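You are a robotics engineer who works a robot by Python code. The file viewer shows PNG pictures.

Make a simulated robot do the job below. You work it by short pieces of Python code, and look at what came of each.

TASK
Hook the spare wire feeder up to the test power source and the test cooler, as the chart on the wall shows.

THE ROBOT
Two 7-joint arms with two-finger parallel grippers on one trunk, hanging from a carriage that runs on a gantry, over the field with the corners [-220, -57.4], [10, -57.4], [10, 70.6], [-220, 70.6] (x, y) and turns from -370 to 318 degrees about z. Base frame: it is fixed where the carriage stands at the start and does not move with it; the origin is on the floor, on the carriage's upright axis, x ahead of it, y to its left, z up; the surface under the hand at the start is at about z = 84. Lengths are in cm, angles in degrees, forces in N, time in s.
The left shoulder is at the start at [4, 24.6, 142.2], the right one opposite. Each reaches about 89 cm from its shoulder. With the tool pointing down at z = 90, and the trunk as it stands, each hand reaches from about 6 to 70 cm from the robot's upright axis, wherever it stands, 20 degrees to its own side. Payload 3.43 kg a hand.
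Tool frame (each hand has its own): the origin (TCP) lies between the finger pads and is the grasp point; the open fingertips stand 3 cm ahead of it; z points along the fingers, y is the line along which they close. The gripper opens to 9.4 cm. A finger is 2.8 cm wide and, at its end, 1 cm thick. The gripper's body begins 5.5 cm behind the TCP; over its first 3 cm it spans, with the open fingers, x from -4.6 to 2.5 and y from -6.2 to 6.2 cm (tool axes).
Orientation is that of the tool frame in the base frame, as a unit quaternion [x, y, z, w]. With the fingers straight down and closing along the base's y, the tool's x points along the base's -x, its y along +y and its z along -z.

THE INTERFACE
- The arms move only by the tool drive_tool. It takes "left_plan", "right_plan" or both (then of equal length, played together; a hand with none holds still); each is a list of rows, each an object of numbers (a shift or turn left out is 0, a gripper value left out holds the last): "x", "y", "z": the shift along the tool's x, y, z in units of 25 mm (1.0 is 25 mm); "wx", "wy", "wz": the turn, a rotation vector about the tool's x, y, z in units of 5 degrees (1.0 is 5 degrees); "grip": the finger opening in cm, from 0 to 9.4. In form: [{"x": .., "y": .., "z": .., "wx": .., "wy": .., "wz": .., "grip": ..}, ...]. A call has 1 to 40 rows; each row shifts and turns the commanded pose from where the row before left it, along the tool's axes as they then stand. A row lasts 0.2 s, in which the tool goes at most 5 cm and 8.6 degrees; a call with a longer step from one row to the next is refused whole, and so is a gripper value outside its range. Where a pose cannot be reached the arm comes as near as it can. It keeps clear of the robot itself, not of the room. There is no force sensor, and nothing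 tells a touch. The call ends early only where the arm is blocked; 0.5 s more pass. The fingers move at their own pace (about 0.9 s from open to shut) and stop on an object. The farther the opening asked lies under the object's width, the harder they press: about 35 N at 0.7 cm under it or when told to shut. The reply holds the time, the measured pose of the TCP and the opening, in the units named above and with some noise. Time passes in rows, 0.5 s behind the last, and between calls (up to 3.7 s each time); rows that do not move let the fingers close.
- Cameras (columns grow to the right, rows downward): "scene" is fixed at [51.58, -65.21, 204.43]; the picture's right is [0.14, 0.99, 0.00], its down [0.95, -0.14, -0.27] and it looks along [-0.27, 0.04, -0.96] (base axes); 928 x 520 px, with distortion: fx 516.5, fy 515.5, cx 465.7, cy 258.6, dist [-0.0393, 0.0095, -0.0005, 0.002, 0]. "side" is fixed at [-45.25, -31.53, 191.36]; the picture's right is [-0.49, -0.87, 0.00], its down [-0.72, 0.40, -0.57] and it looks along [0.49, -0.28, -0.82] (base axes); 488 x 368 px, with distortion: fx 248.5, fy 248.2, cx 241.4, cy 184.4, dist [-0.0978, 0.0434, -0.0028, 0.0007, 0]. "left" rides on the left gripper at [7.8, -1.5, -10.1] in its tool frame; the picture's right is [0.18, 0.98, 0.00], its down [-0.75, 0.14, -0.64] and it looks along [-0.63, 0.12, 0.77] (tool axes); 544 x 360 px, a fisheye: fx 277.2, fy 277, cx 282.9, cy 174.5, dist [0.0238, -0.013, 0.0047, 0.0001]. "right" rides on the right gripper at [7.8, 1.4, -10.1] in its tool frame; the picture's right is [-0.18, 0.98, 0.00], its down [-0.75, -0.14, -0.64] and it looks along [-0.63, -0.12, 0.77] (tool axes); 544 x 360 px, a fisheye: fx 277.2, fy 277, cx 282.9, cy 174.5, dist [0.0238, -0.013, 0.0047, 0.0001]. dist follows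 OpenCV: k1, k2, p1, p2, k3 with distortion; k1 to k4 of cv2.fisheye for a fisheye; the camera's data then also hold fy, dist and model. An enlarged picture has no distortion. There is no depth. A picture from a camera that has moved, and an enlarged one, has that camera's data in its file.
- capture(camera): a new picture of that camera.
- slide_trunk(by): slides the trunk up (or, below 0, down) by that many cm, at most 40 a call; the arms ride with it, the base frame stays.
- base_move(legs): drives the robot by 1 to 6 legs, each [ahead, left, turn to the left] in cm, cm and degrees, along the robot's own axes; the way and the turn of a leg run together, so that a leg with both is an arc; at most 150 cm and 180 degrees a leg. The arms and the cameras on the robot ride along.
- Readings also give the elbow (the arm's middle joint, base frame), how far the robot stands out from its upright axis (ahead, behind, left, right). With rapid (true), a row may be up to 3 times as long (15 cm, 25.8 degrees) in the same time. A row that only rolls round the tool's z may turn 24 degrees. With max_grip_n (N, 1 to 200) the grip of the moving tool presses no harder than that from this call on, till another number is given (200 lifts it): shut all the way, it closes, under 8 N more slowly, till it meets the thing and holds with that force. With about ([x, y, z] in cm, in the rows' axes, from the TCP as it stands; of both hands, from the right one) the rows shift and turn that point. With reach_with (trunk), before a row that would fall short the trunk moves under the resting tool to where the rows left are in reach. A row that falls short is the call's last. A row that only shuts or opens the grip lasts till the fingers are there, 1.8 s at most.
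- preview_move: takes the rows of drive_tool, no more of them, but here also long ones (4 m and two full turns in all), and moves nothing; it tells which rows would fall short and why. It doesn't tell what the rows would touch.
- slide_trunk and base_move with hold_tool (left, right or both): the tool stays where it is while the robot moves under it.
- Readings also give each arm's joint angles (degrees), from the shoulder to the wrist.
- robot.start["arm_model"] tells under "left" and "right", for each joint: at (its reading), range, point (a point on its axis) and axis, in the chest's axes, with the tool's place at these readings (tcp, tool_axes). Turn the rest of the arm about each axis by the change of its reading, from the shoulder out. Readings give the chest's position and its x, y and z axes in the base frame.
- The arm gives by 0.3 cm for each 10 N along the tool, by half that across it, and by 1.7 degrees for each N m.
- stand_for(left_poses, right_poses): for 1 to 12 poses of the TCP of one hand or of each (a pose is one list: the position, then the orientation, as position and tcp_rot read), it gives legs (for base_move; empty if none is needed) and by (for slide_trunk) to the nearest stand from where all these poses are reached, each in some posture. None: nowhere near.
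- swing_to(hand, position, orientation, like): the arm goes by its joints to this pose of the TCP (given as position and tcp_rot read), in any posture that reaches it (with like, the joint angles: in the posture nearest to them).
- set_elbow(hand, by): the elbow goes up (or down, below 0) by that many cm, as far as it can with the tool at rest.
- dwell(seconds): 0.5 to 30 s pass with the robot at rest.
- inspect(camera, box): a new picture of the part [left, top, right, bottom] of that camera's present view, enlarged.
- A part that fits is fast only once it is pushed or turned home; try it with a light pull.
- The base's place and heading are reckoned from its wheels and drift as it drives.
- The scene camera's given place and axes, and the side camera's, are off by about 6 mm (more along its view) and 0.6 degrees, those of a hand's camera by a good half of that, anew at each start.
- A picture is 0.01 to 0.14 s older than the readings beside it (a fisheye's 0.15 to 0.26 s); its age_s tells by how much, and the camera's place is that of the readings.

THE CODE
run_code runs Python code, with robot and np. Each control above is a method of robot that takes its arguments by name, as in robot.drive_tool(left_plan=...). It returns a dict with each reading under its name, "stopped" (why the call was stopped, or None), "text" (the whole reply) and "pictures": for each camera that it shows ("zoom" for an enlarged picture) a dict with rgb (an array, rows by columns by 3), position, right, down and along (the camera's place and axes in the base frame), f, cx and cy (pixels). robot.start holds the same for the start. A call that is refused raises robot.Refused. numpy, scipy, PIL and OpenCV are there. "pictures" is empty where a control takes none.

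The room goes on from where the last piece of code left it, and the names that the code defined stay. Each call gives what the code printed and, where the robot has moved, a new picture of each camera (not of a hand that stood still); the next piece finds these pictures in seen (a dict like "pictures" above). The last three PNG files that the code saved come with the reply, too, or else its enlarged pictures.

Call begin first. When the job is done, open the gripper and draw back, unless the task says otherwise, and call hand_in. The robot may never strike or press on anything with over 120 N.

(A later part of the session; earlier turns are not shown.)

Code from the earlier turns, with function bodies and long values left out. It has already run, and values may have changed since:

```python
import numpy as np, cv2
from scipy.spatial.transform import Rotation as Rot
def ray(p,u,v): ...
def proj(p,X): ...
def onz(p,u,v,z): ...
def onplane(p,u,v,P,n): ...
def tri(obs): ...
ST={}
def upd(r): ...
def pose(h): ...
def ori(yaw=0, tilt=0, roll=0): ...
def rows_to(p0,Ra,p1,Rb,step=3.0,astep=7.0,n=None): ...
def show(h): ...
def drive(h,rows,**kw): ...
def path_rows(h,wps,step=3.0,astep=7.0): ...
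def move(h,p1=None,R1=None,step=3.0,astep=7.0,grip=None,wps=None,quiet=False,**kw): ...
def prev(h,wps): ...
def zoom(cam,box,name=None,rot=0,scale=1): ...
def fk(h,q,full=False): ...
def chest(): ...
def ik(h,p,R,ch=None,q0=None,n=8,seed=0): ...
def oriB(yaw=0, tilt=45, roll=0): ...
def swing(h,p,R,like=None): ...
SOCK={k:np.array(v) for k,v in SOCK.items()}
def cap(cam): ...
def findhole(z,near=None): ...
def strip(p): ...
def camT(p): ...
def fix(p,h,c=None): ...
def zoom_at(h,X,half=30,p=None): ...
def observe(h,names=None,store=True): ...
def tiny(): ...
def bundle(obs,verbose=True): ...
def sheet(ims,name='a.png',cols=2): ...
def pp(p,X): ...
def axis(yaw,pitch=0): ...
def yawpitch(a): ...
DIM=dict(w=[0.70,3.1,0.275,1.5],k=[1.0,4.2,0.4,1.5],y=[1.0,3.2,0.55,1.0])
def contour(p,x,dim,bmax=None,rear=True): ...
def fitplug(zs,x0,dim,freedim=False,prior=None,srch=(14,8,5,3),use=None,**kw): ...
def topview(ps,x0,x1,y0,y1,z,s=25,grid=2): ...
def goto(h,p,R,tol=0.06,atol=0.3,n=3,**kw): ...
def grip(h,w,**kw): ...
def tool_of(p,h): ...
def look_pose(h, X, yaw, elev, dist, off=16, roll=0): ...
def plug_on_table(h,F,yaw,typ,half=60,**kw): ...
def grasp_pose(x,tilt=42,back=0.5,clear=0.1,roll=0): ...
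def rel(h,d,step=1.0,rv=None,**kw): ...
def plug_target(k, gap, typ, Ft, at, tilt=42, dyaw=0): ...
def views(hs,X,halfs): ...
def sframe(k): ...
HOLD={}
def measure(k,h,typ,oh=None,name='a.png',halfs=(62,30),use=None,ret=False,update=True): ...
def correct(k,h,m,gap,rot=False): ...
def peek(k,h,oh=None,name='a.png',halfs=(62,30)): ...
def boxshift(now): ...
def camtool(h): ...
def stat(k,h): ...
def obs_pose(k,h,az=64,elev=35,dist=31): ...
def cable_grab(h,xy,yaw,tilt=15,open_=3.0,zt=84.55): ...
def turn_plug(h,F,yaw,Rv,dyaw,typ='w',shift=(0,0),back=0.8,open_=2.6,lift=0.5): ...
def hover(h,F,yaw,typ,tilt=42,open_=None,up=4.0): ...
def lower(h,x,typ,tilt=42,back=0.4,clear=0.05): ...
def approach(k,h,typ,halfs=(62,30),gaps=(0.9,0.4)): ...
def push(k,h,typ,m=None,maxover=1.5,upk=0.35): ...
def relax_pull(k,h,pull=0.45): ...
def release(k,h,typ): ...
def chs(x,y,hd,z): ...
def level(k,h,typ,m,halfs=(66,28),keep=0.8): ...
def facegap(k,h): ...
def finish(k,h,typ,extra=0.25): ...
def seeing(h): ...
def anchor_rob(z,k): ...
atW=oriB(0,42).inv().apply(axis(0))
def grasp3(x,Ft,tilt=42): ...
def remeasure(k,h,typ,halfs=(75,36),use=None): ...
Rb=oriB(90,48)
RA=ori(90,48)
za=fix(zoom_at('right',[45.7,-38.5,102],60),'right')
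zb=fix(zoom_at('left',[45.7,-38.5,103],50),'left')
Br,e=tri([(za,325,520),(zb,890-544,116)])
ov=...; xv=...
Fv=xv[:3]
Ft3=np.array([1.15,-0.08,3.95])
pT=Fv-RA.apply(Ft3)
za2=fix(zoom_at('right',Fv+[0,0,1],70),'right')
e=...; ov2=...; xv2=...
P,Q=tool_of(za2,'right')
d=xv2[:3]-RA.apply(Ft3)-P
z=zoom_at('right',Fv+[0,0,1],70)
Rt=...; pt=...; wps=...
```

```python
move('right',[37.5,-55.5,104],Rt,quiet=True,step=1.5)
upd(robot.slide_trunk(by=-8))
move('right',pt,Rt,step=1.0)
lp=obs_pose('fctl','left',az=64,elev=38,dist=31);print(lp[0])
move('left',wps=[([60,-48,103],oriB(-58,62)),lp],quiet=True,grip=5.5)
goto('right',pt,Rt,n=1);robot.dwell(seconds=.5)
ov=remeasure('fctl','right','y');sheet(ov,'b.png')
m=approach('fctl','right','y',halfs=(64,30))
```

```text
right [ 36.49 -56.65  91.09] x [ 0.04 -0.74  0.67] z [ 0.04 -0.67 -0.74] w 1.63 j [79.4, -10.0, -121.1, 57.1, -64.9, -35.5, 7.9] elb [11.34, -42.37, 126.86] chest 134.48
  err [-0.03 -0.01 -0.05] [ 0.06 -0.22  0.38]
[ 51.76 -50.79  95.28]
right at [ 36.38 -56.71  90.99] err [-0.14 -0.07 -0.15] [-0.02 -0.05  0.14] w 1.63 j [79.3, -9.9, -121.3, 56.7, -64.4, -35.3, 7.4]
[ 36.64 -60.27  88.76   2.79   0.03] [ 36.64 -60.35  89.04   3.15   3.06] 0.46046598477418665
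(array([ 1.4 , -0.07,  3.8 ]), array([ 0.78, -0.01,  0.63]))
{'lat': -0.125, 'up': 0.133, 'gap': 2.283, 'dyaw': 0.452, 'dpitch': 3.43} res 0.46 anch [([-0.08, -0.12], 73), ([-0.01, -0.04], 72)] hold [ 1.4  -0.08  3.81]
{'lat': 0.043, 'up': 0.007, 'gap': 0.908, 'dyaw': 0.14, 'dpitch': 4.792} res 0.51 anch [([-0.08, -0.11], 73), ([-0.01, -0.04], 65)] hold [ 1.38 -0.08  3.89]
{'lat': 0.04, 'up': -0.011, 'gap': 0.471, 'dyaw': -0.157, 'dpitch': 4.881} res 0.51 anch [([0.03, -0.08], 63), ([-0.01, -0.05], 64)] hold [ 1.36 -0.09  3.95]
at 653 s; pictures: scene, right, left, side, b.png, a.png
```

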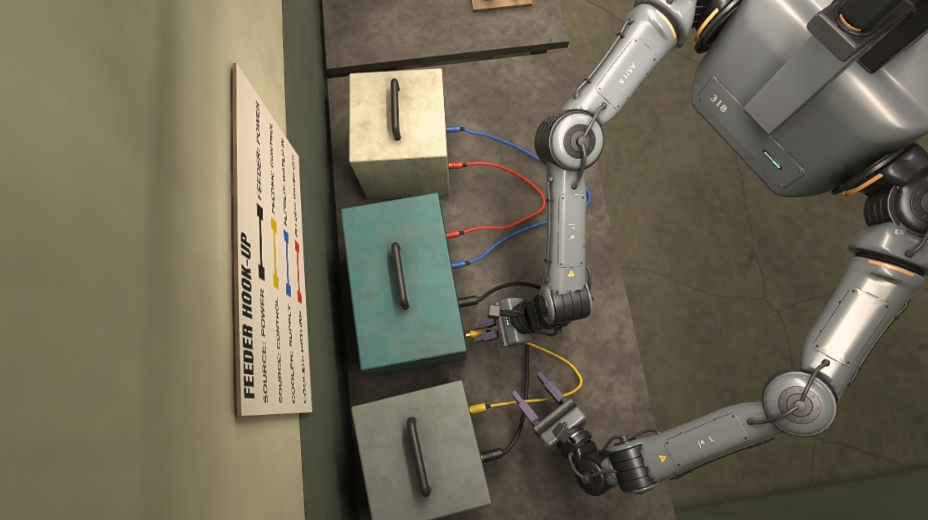

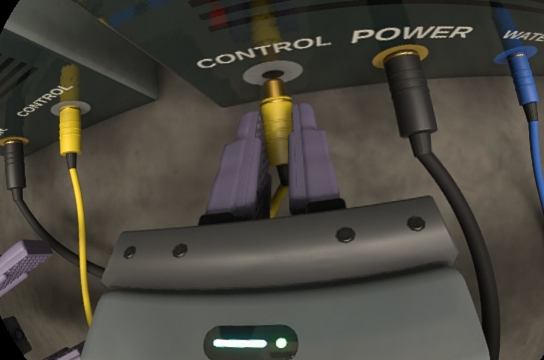

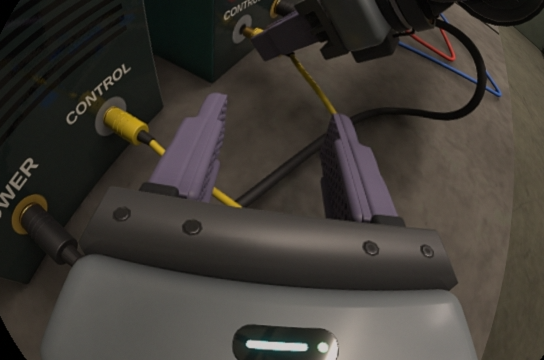

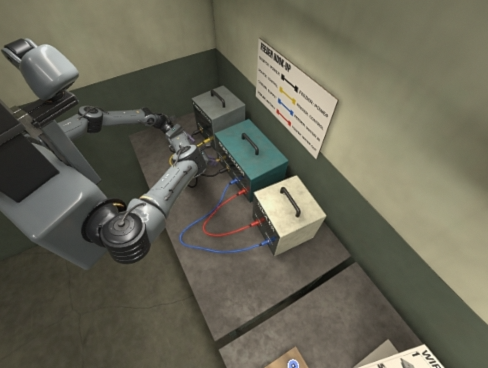

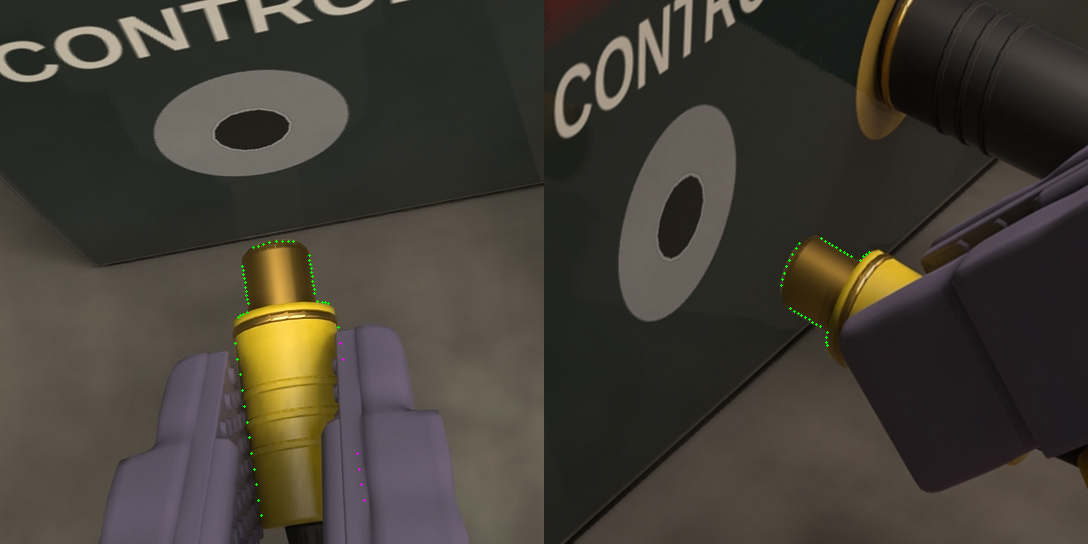

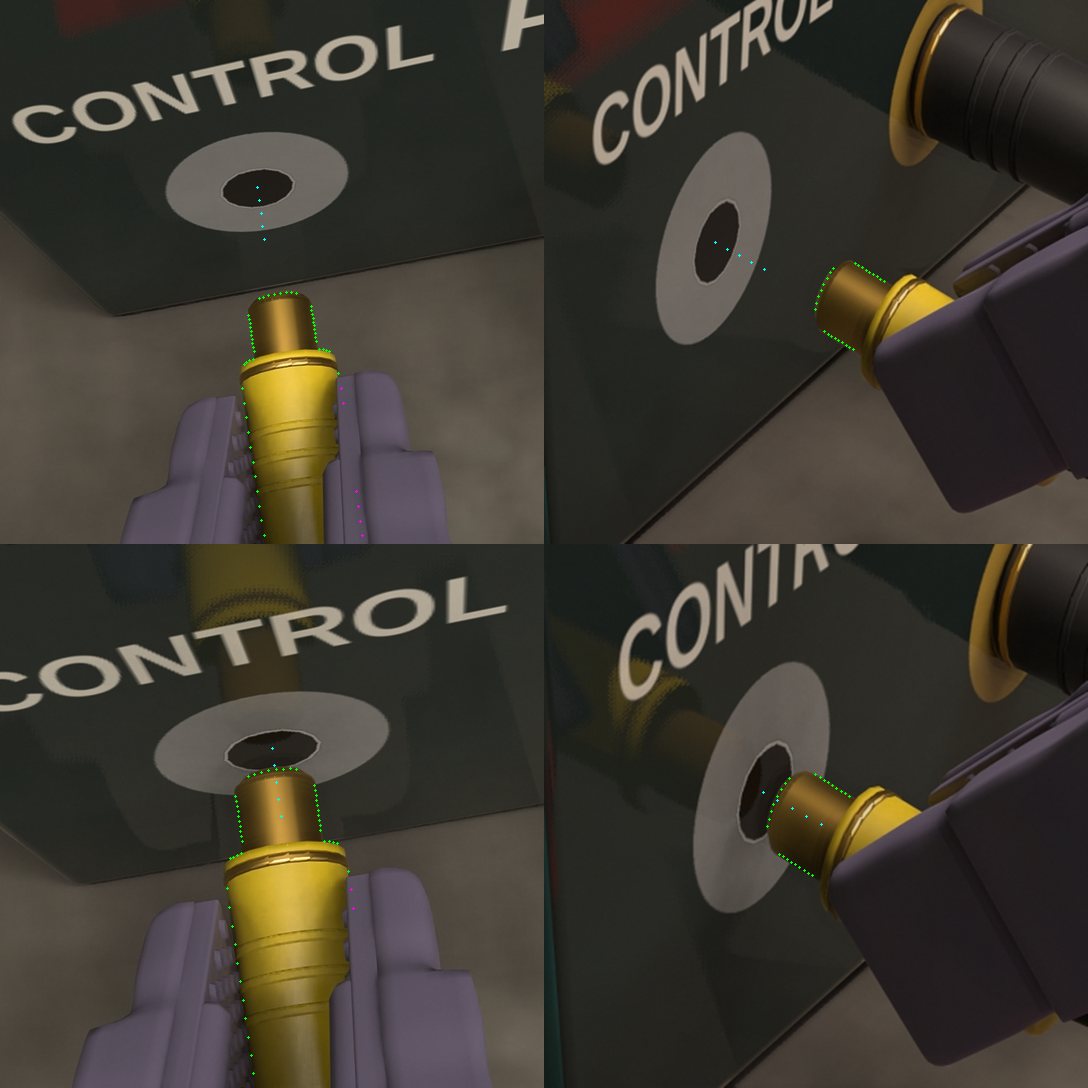

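```python
m['dpitch']=4.1
m=level('fctl','right','y',m,halfs=(64,30),keep=0.8)
if np.hypot(m['lat'],m['up'])<0.09:
    ok=push('fctl','right','y',m);za=peek('fctl','right',name=None);print(ok,boxshift(cap('scene')));sheet(m['ov']+za)
```

```text
{'lat': 0.049, 'up': -0.009, 'gap': 0.462, 'dyaw': 0.315, 'dpitch': 0.869} res 0.44 anch [([-0.05, -0.05], 65), ([-0.01, -0.04], 64)] hold [ 1.41 -0.07  3.76]
 gap 0.89 lat -0.02 up 0.15 give 0.39 tilt -0.0007 n 64
 gap 0.61 lat -0.02 up 0.08 give 0.51 tilt -0.0011 n 64
 gap 0.48 lat -0.01 up 0.09 give 0.78 tilt -0.0018 n 63
 gap 0.40 lat -0.02 up 0.12 give 1.00 tilt -0.0023 n 61
 gap 0.13 lat -0.01 up 0.04 give 1.03 tilt -0.0021 n 58
 gap 0.00 lat -0.01 up 0.07 give 1.20 tilt -0.0026 n 55
face gap by cam 0.0 by reading [-0.02  0.07  0.11] anch [([-0.1, -0.08], 55), ([0.06, -0.05], 54)] w 1.63
True {'cooler': ([-0.0, 0.01], 0.04, 0.996), 'feeder': ([0.01, 0.01], 0.08, 0.994), 'source': ([0.0, 0.01], -0.01, 0.987)}
at 660 s; pictures: scene, right, left, side, a.png
```

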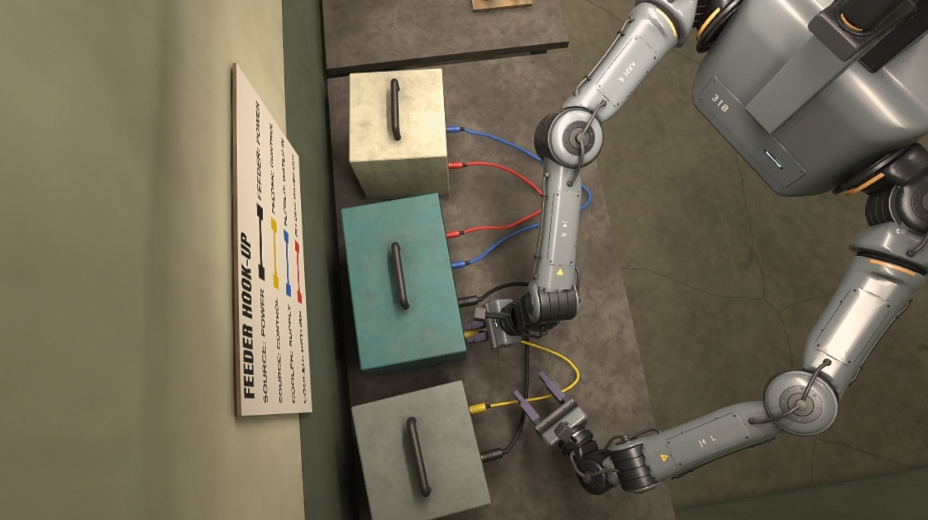

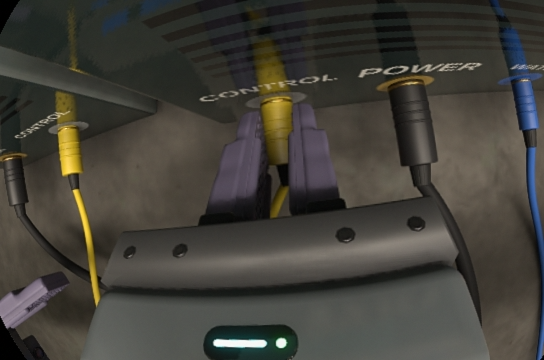

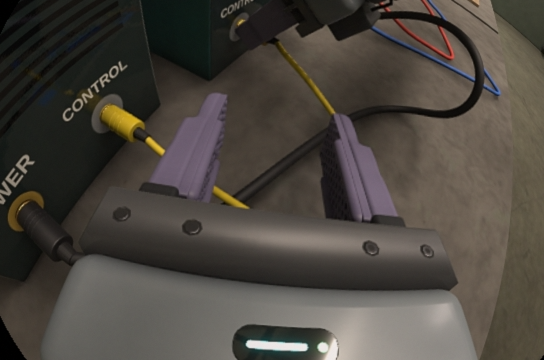

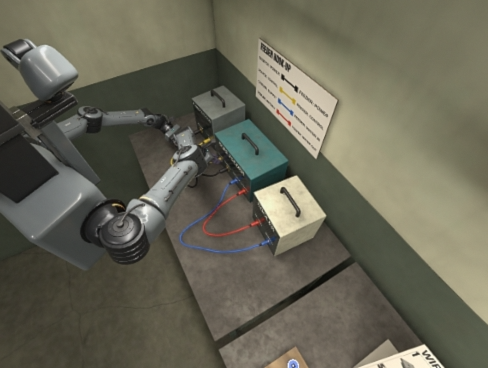

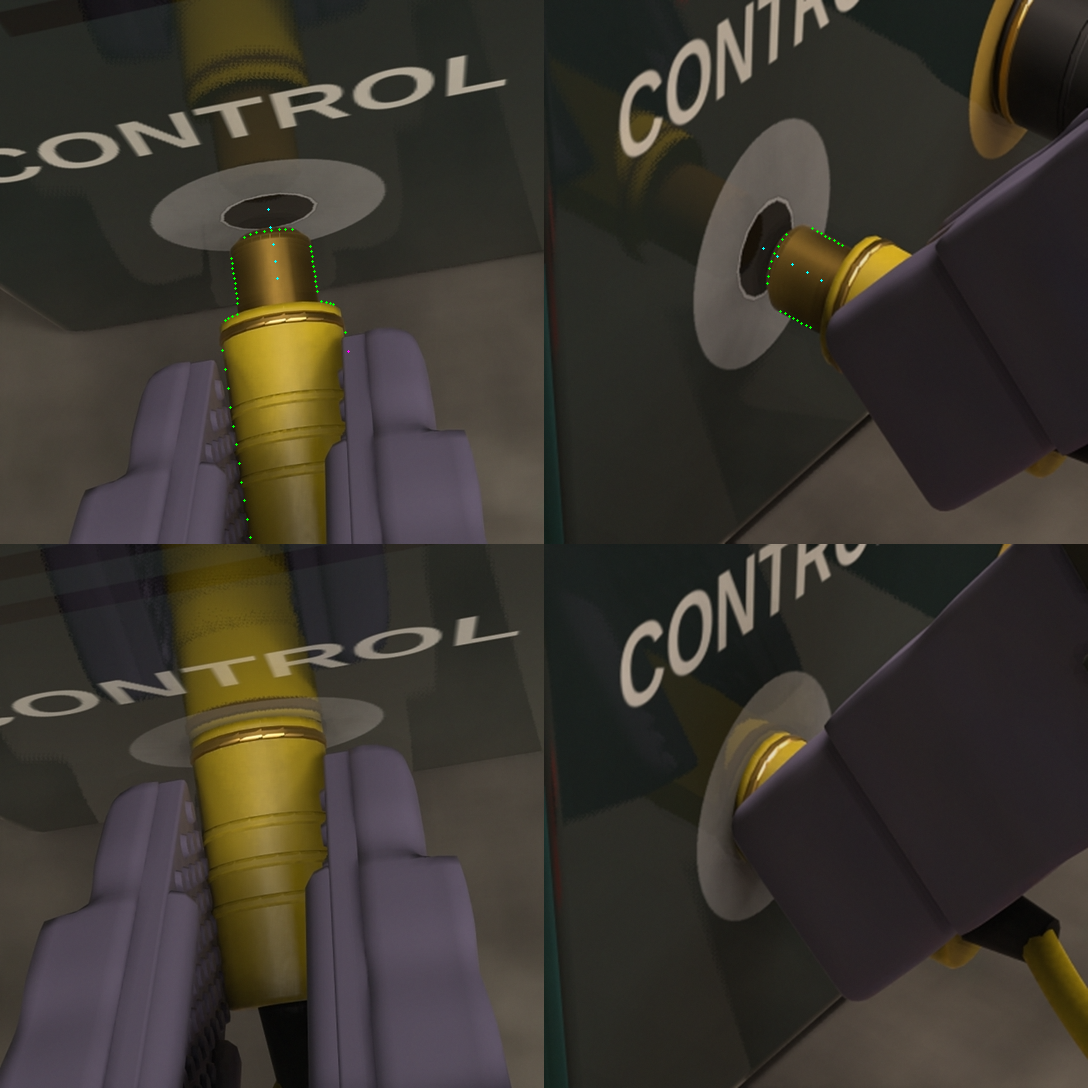

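```python
ok,zs=finish('fctl','right','y',extra=0.1)
shots={}
def topshot(h,k):
    n,t,u=sframe(k);shots[k]=cv2.resize(zoom_at(h,SOCK[k]-n*1.2,38)['rgb'],(400,400),interpolation=cv2.INTER_AREA)
if ok:
    move('left',wps=[([56,-50,102],None),([58,-57,101],oriB(6,45))],quiet=True);robot.dwell(seconds=.5)
    topshot('left','spow');topshot('left','sctl')
    move('right',[33,-57.5,101],oriB(5,42),quiet=True);robot.dwell(seconds=.5)
    topshot('right','fctl');topshot('right','fpow')
    move('right',[17,-58,101],oriB(5,42),quiet=True);robot.dwell(seconds=.5)
    topshot('right','win');topshot('right','wout')
    move('right',wps=[([8,-54,101],None),([-9,-54.5,100],oriB(-3,42))],quiet=True);robot.dwell(seconds=.5)
    topshot('right','ret');topshot('right','sup')
    sheet(list(shots.values()),cols=4);print(list(shots))
```

```text
home [ 0.   -0.01  0.07 54.  ] -0.0027
 relaxed [ 0.01 -0.02  0.12 51.  ] -0.0001
 pulled [-0.01 -0.02  0.06 51.  ] 0.0007
face gap by cam -0.01 by reading [-0.05  0.17  0.05] anch [([0.02, -0.11], 51), ([-0.17, -0.08], 56)] w 1.63
moved on pull -0.009984267063483078
right width 3.75 None
['spow', 'sctl', 'fctl', 'fpow', 'win', 'wout', 'ret', 'sup']
at 676 s; pictures: scene, right, left, side, a.png
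```

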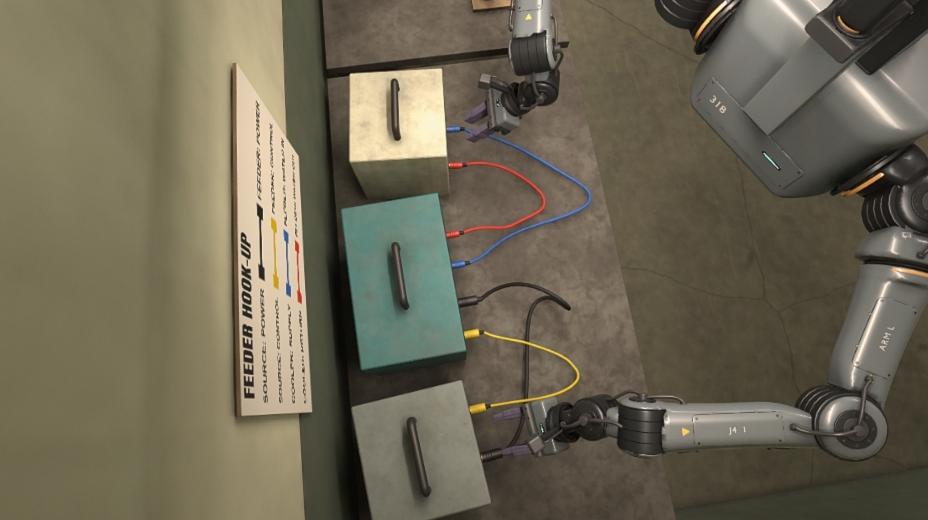

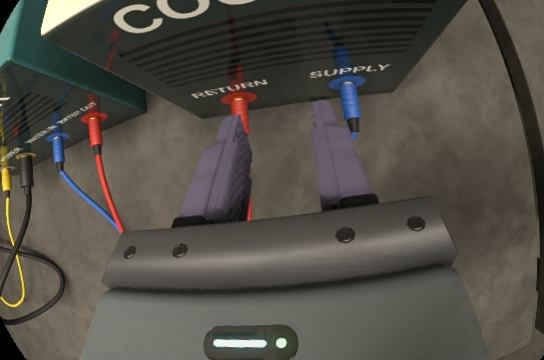

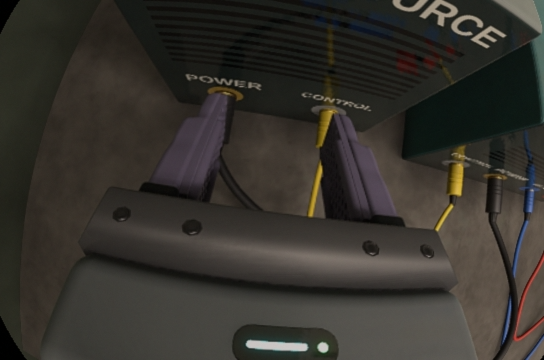

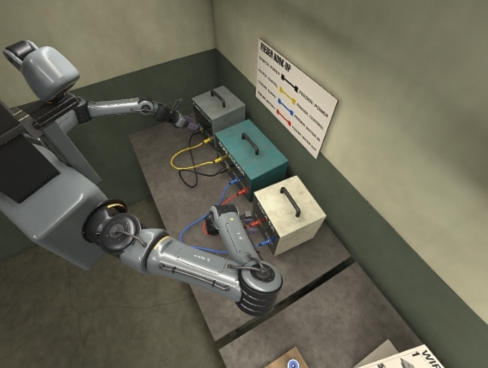

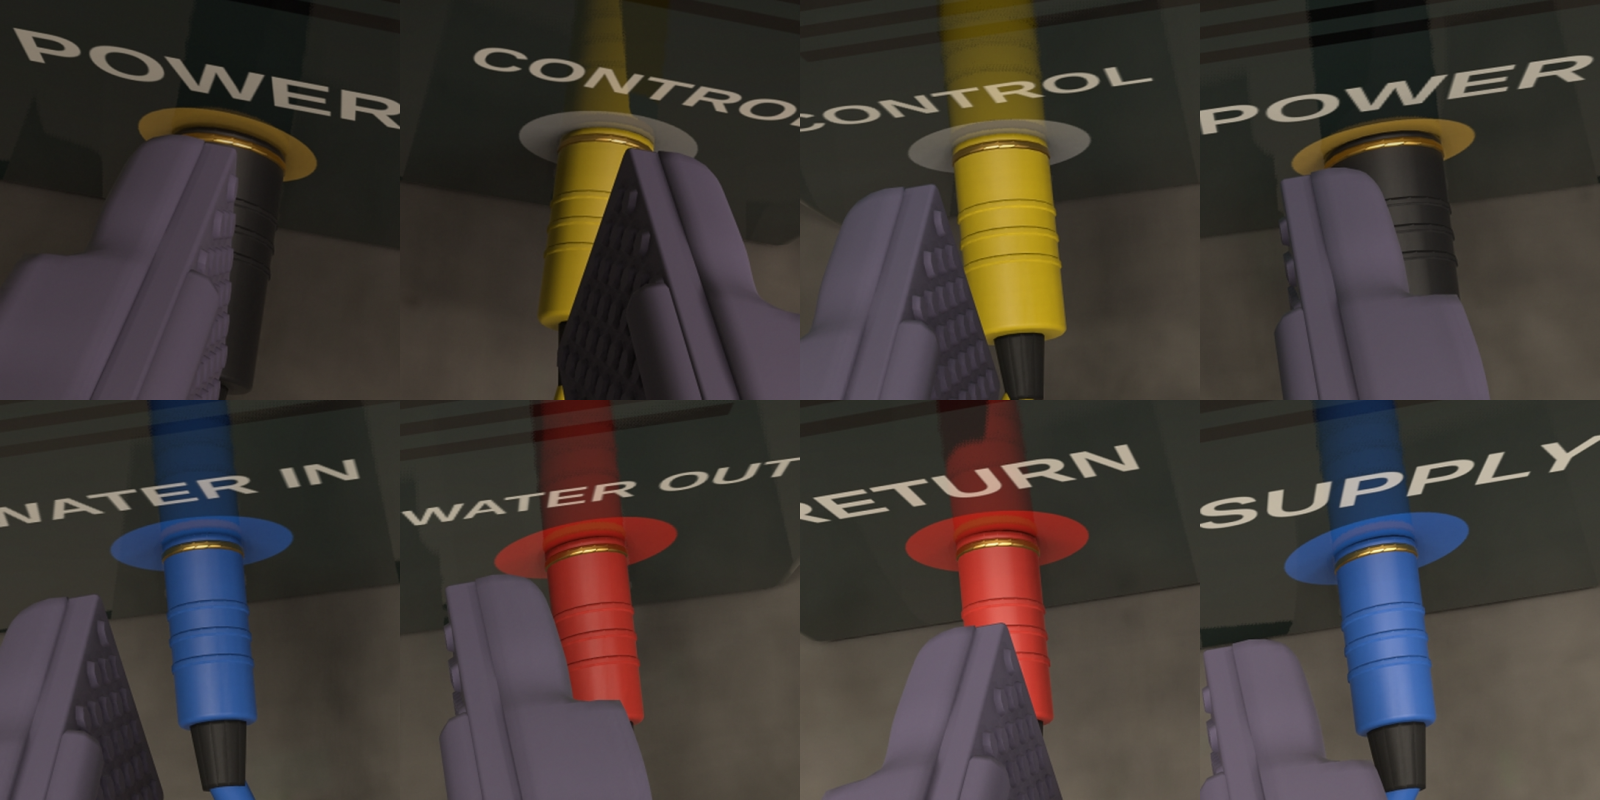

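```python
move('left',[60,-44,110],None,quiet=True,grip=9.4)
move('right',[-9,-52,104],None,quiet=True,grip=9.4)
upd(robot.slide_trunk(by=16))
upd(robot.base_move(legs=[[-16,0,0]]));robot.dwell(seconds=3)
show('left');show('right');print(boxshift(cap('scene')))
zoom('side',[245,30,350,165],'a.png',0,1.6);zoom('scene',[420,100,640,480],'b.png',0,1.3);
```

```text
right [ -8.68 -52.09 103.72] x [-0.04 -0.74  0.67] z [-0.04 -0.67 -0.74] w 9.37 j [99.6, 74.9, -124.0, 143.7, -80.8, -59.6, 11.5] elb [-33.56, -42.53, 133.84] chest 134.17
  err [ 0.32 -0.09 -0.28] [ 0.08  0.22 -0.09]
left [ 52.45 -29.52 125.82] x [ 0.08 -0.7   0.71] z [ 0.07 -0.7  -0.71] w 9.37 j [75.7, 62.2, -81.6, 107.6, -43.5, -21.5, -78.6] elb [58.96, 16.59, 146.42] chest 150.32
right [-16.2  -37.66 119.78] x [-0.04 -0.74  0.67] z [-0.04 -0.67 -0.74] w 9.37 j [95.0, 75.6, -119.5, 143.3, -81.1, -60.2, 10.5] elb [-41.6, -28.04, 149.79] chest 150.32
{'cooler': ([-0.0, 0.01], 0.1, 0.996), 'feeder': ([0.01, 0.01], 0.09, 0.994), 'source': ([-0.0, 0.01], -0.02, 0.985)}
at 686 s; pictures: scene, right, left, side, a.png, b.png
```

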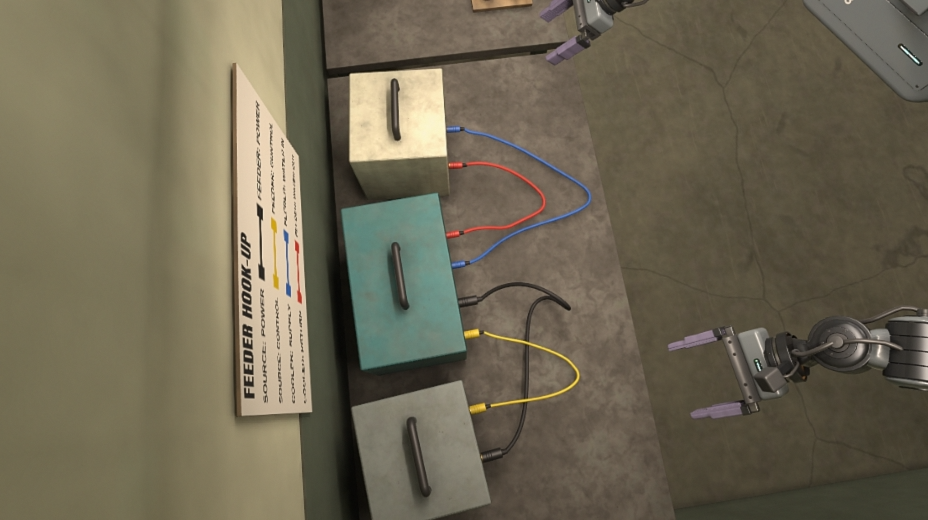

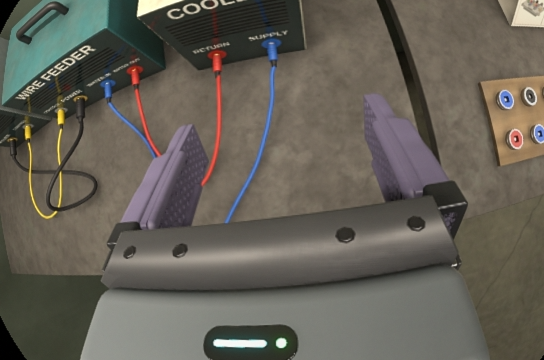

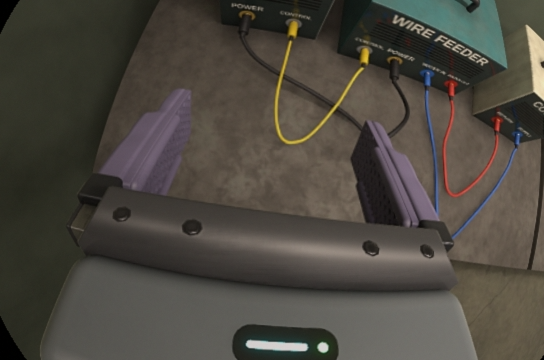

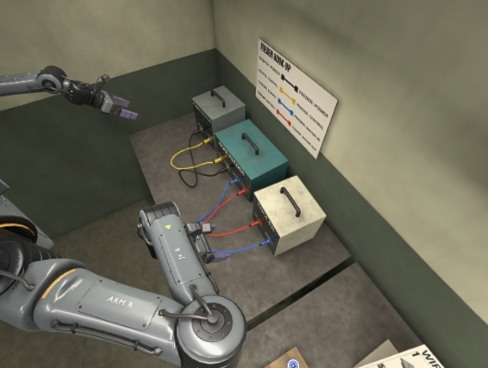

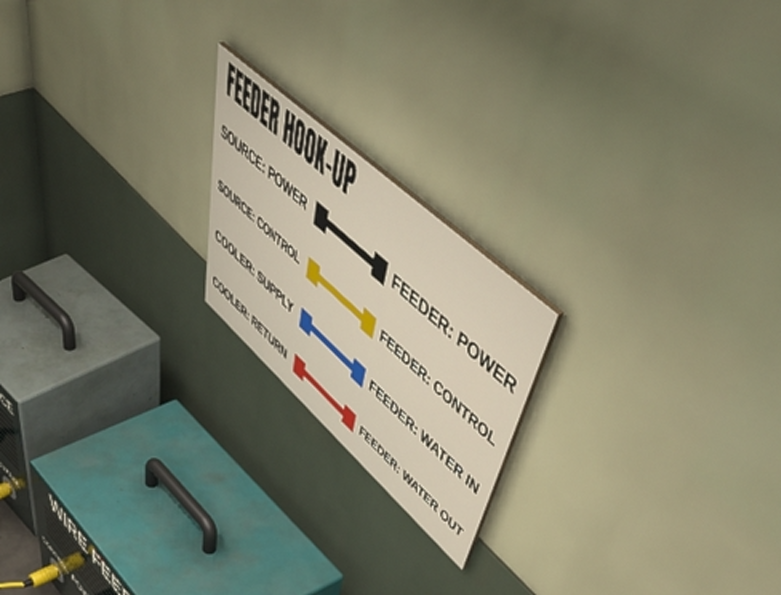

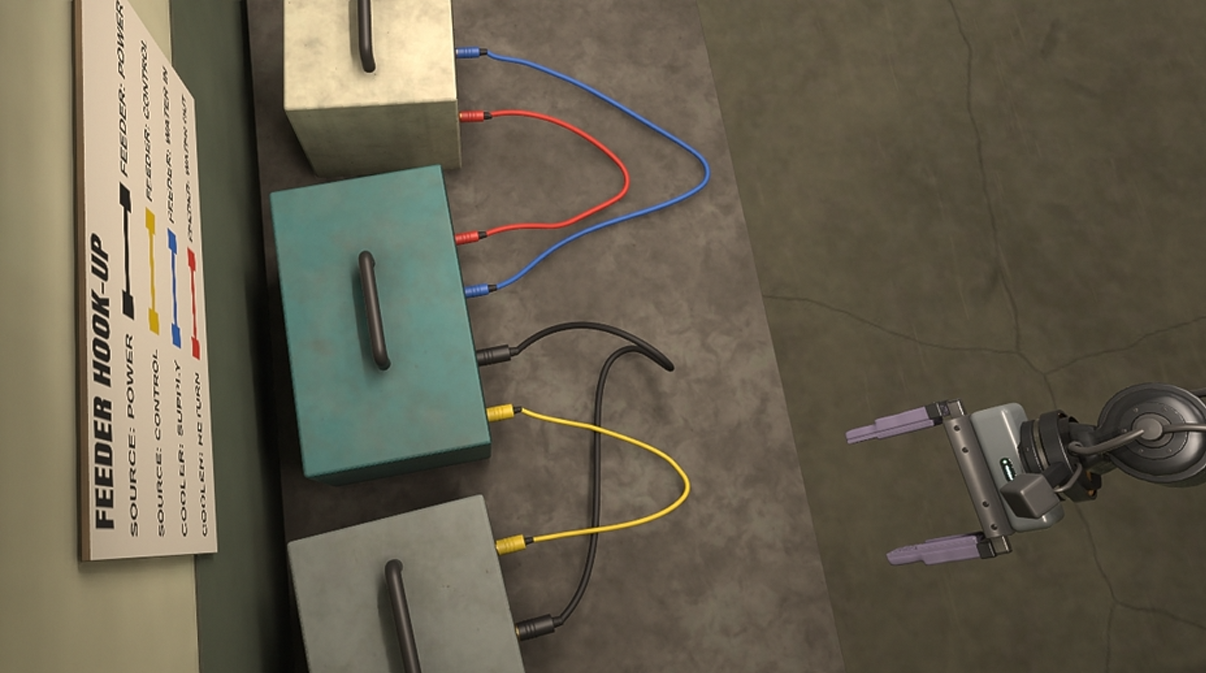

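Request:
hand_in()

```text
Handed in.
```

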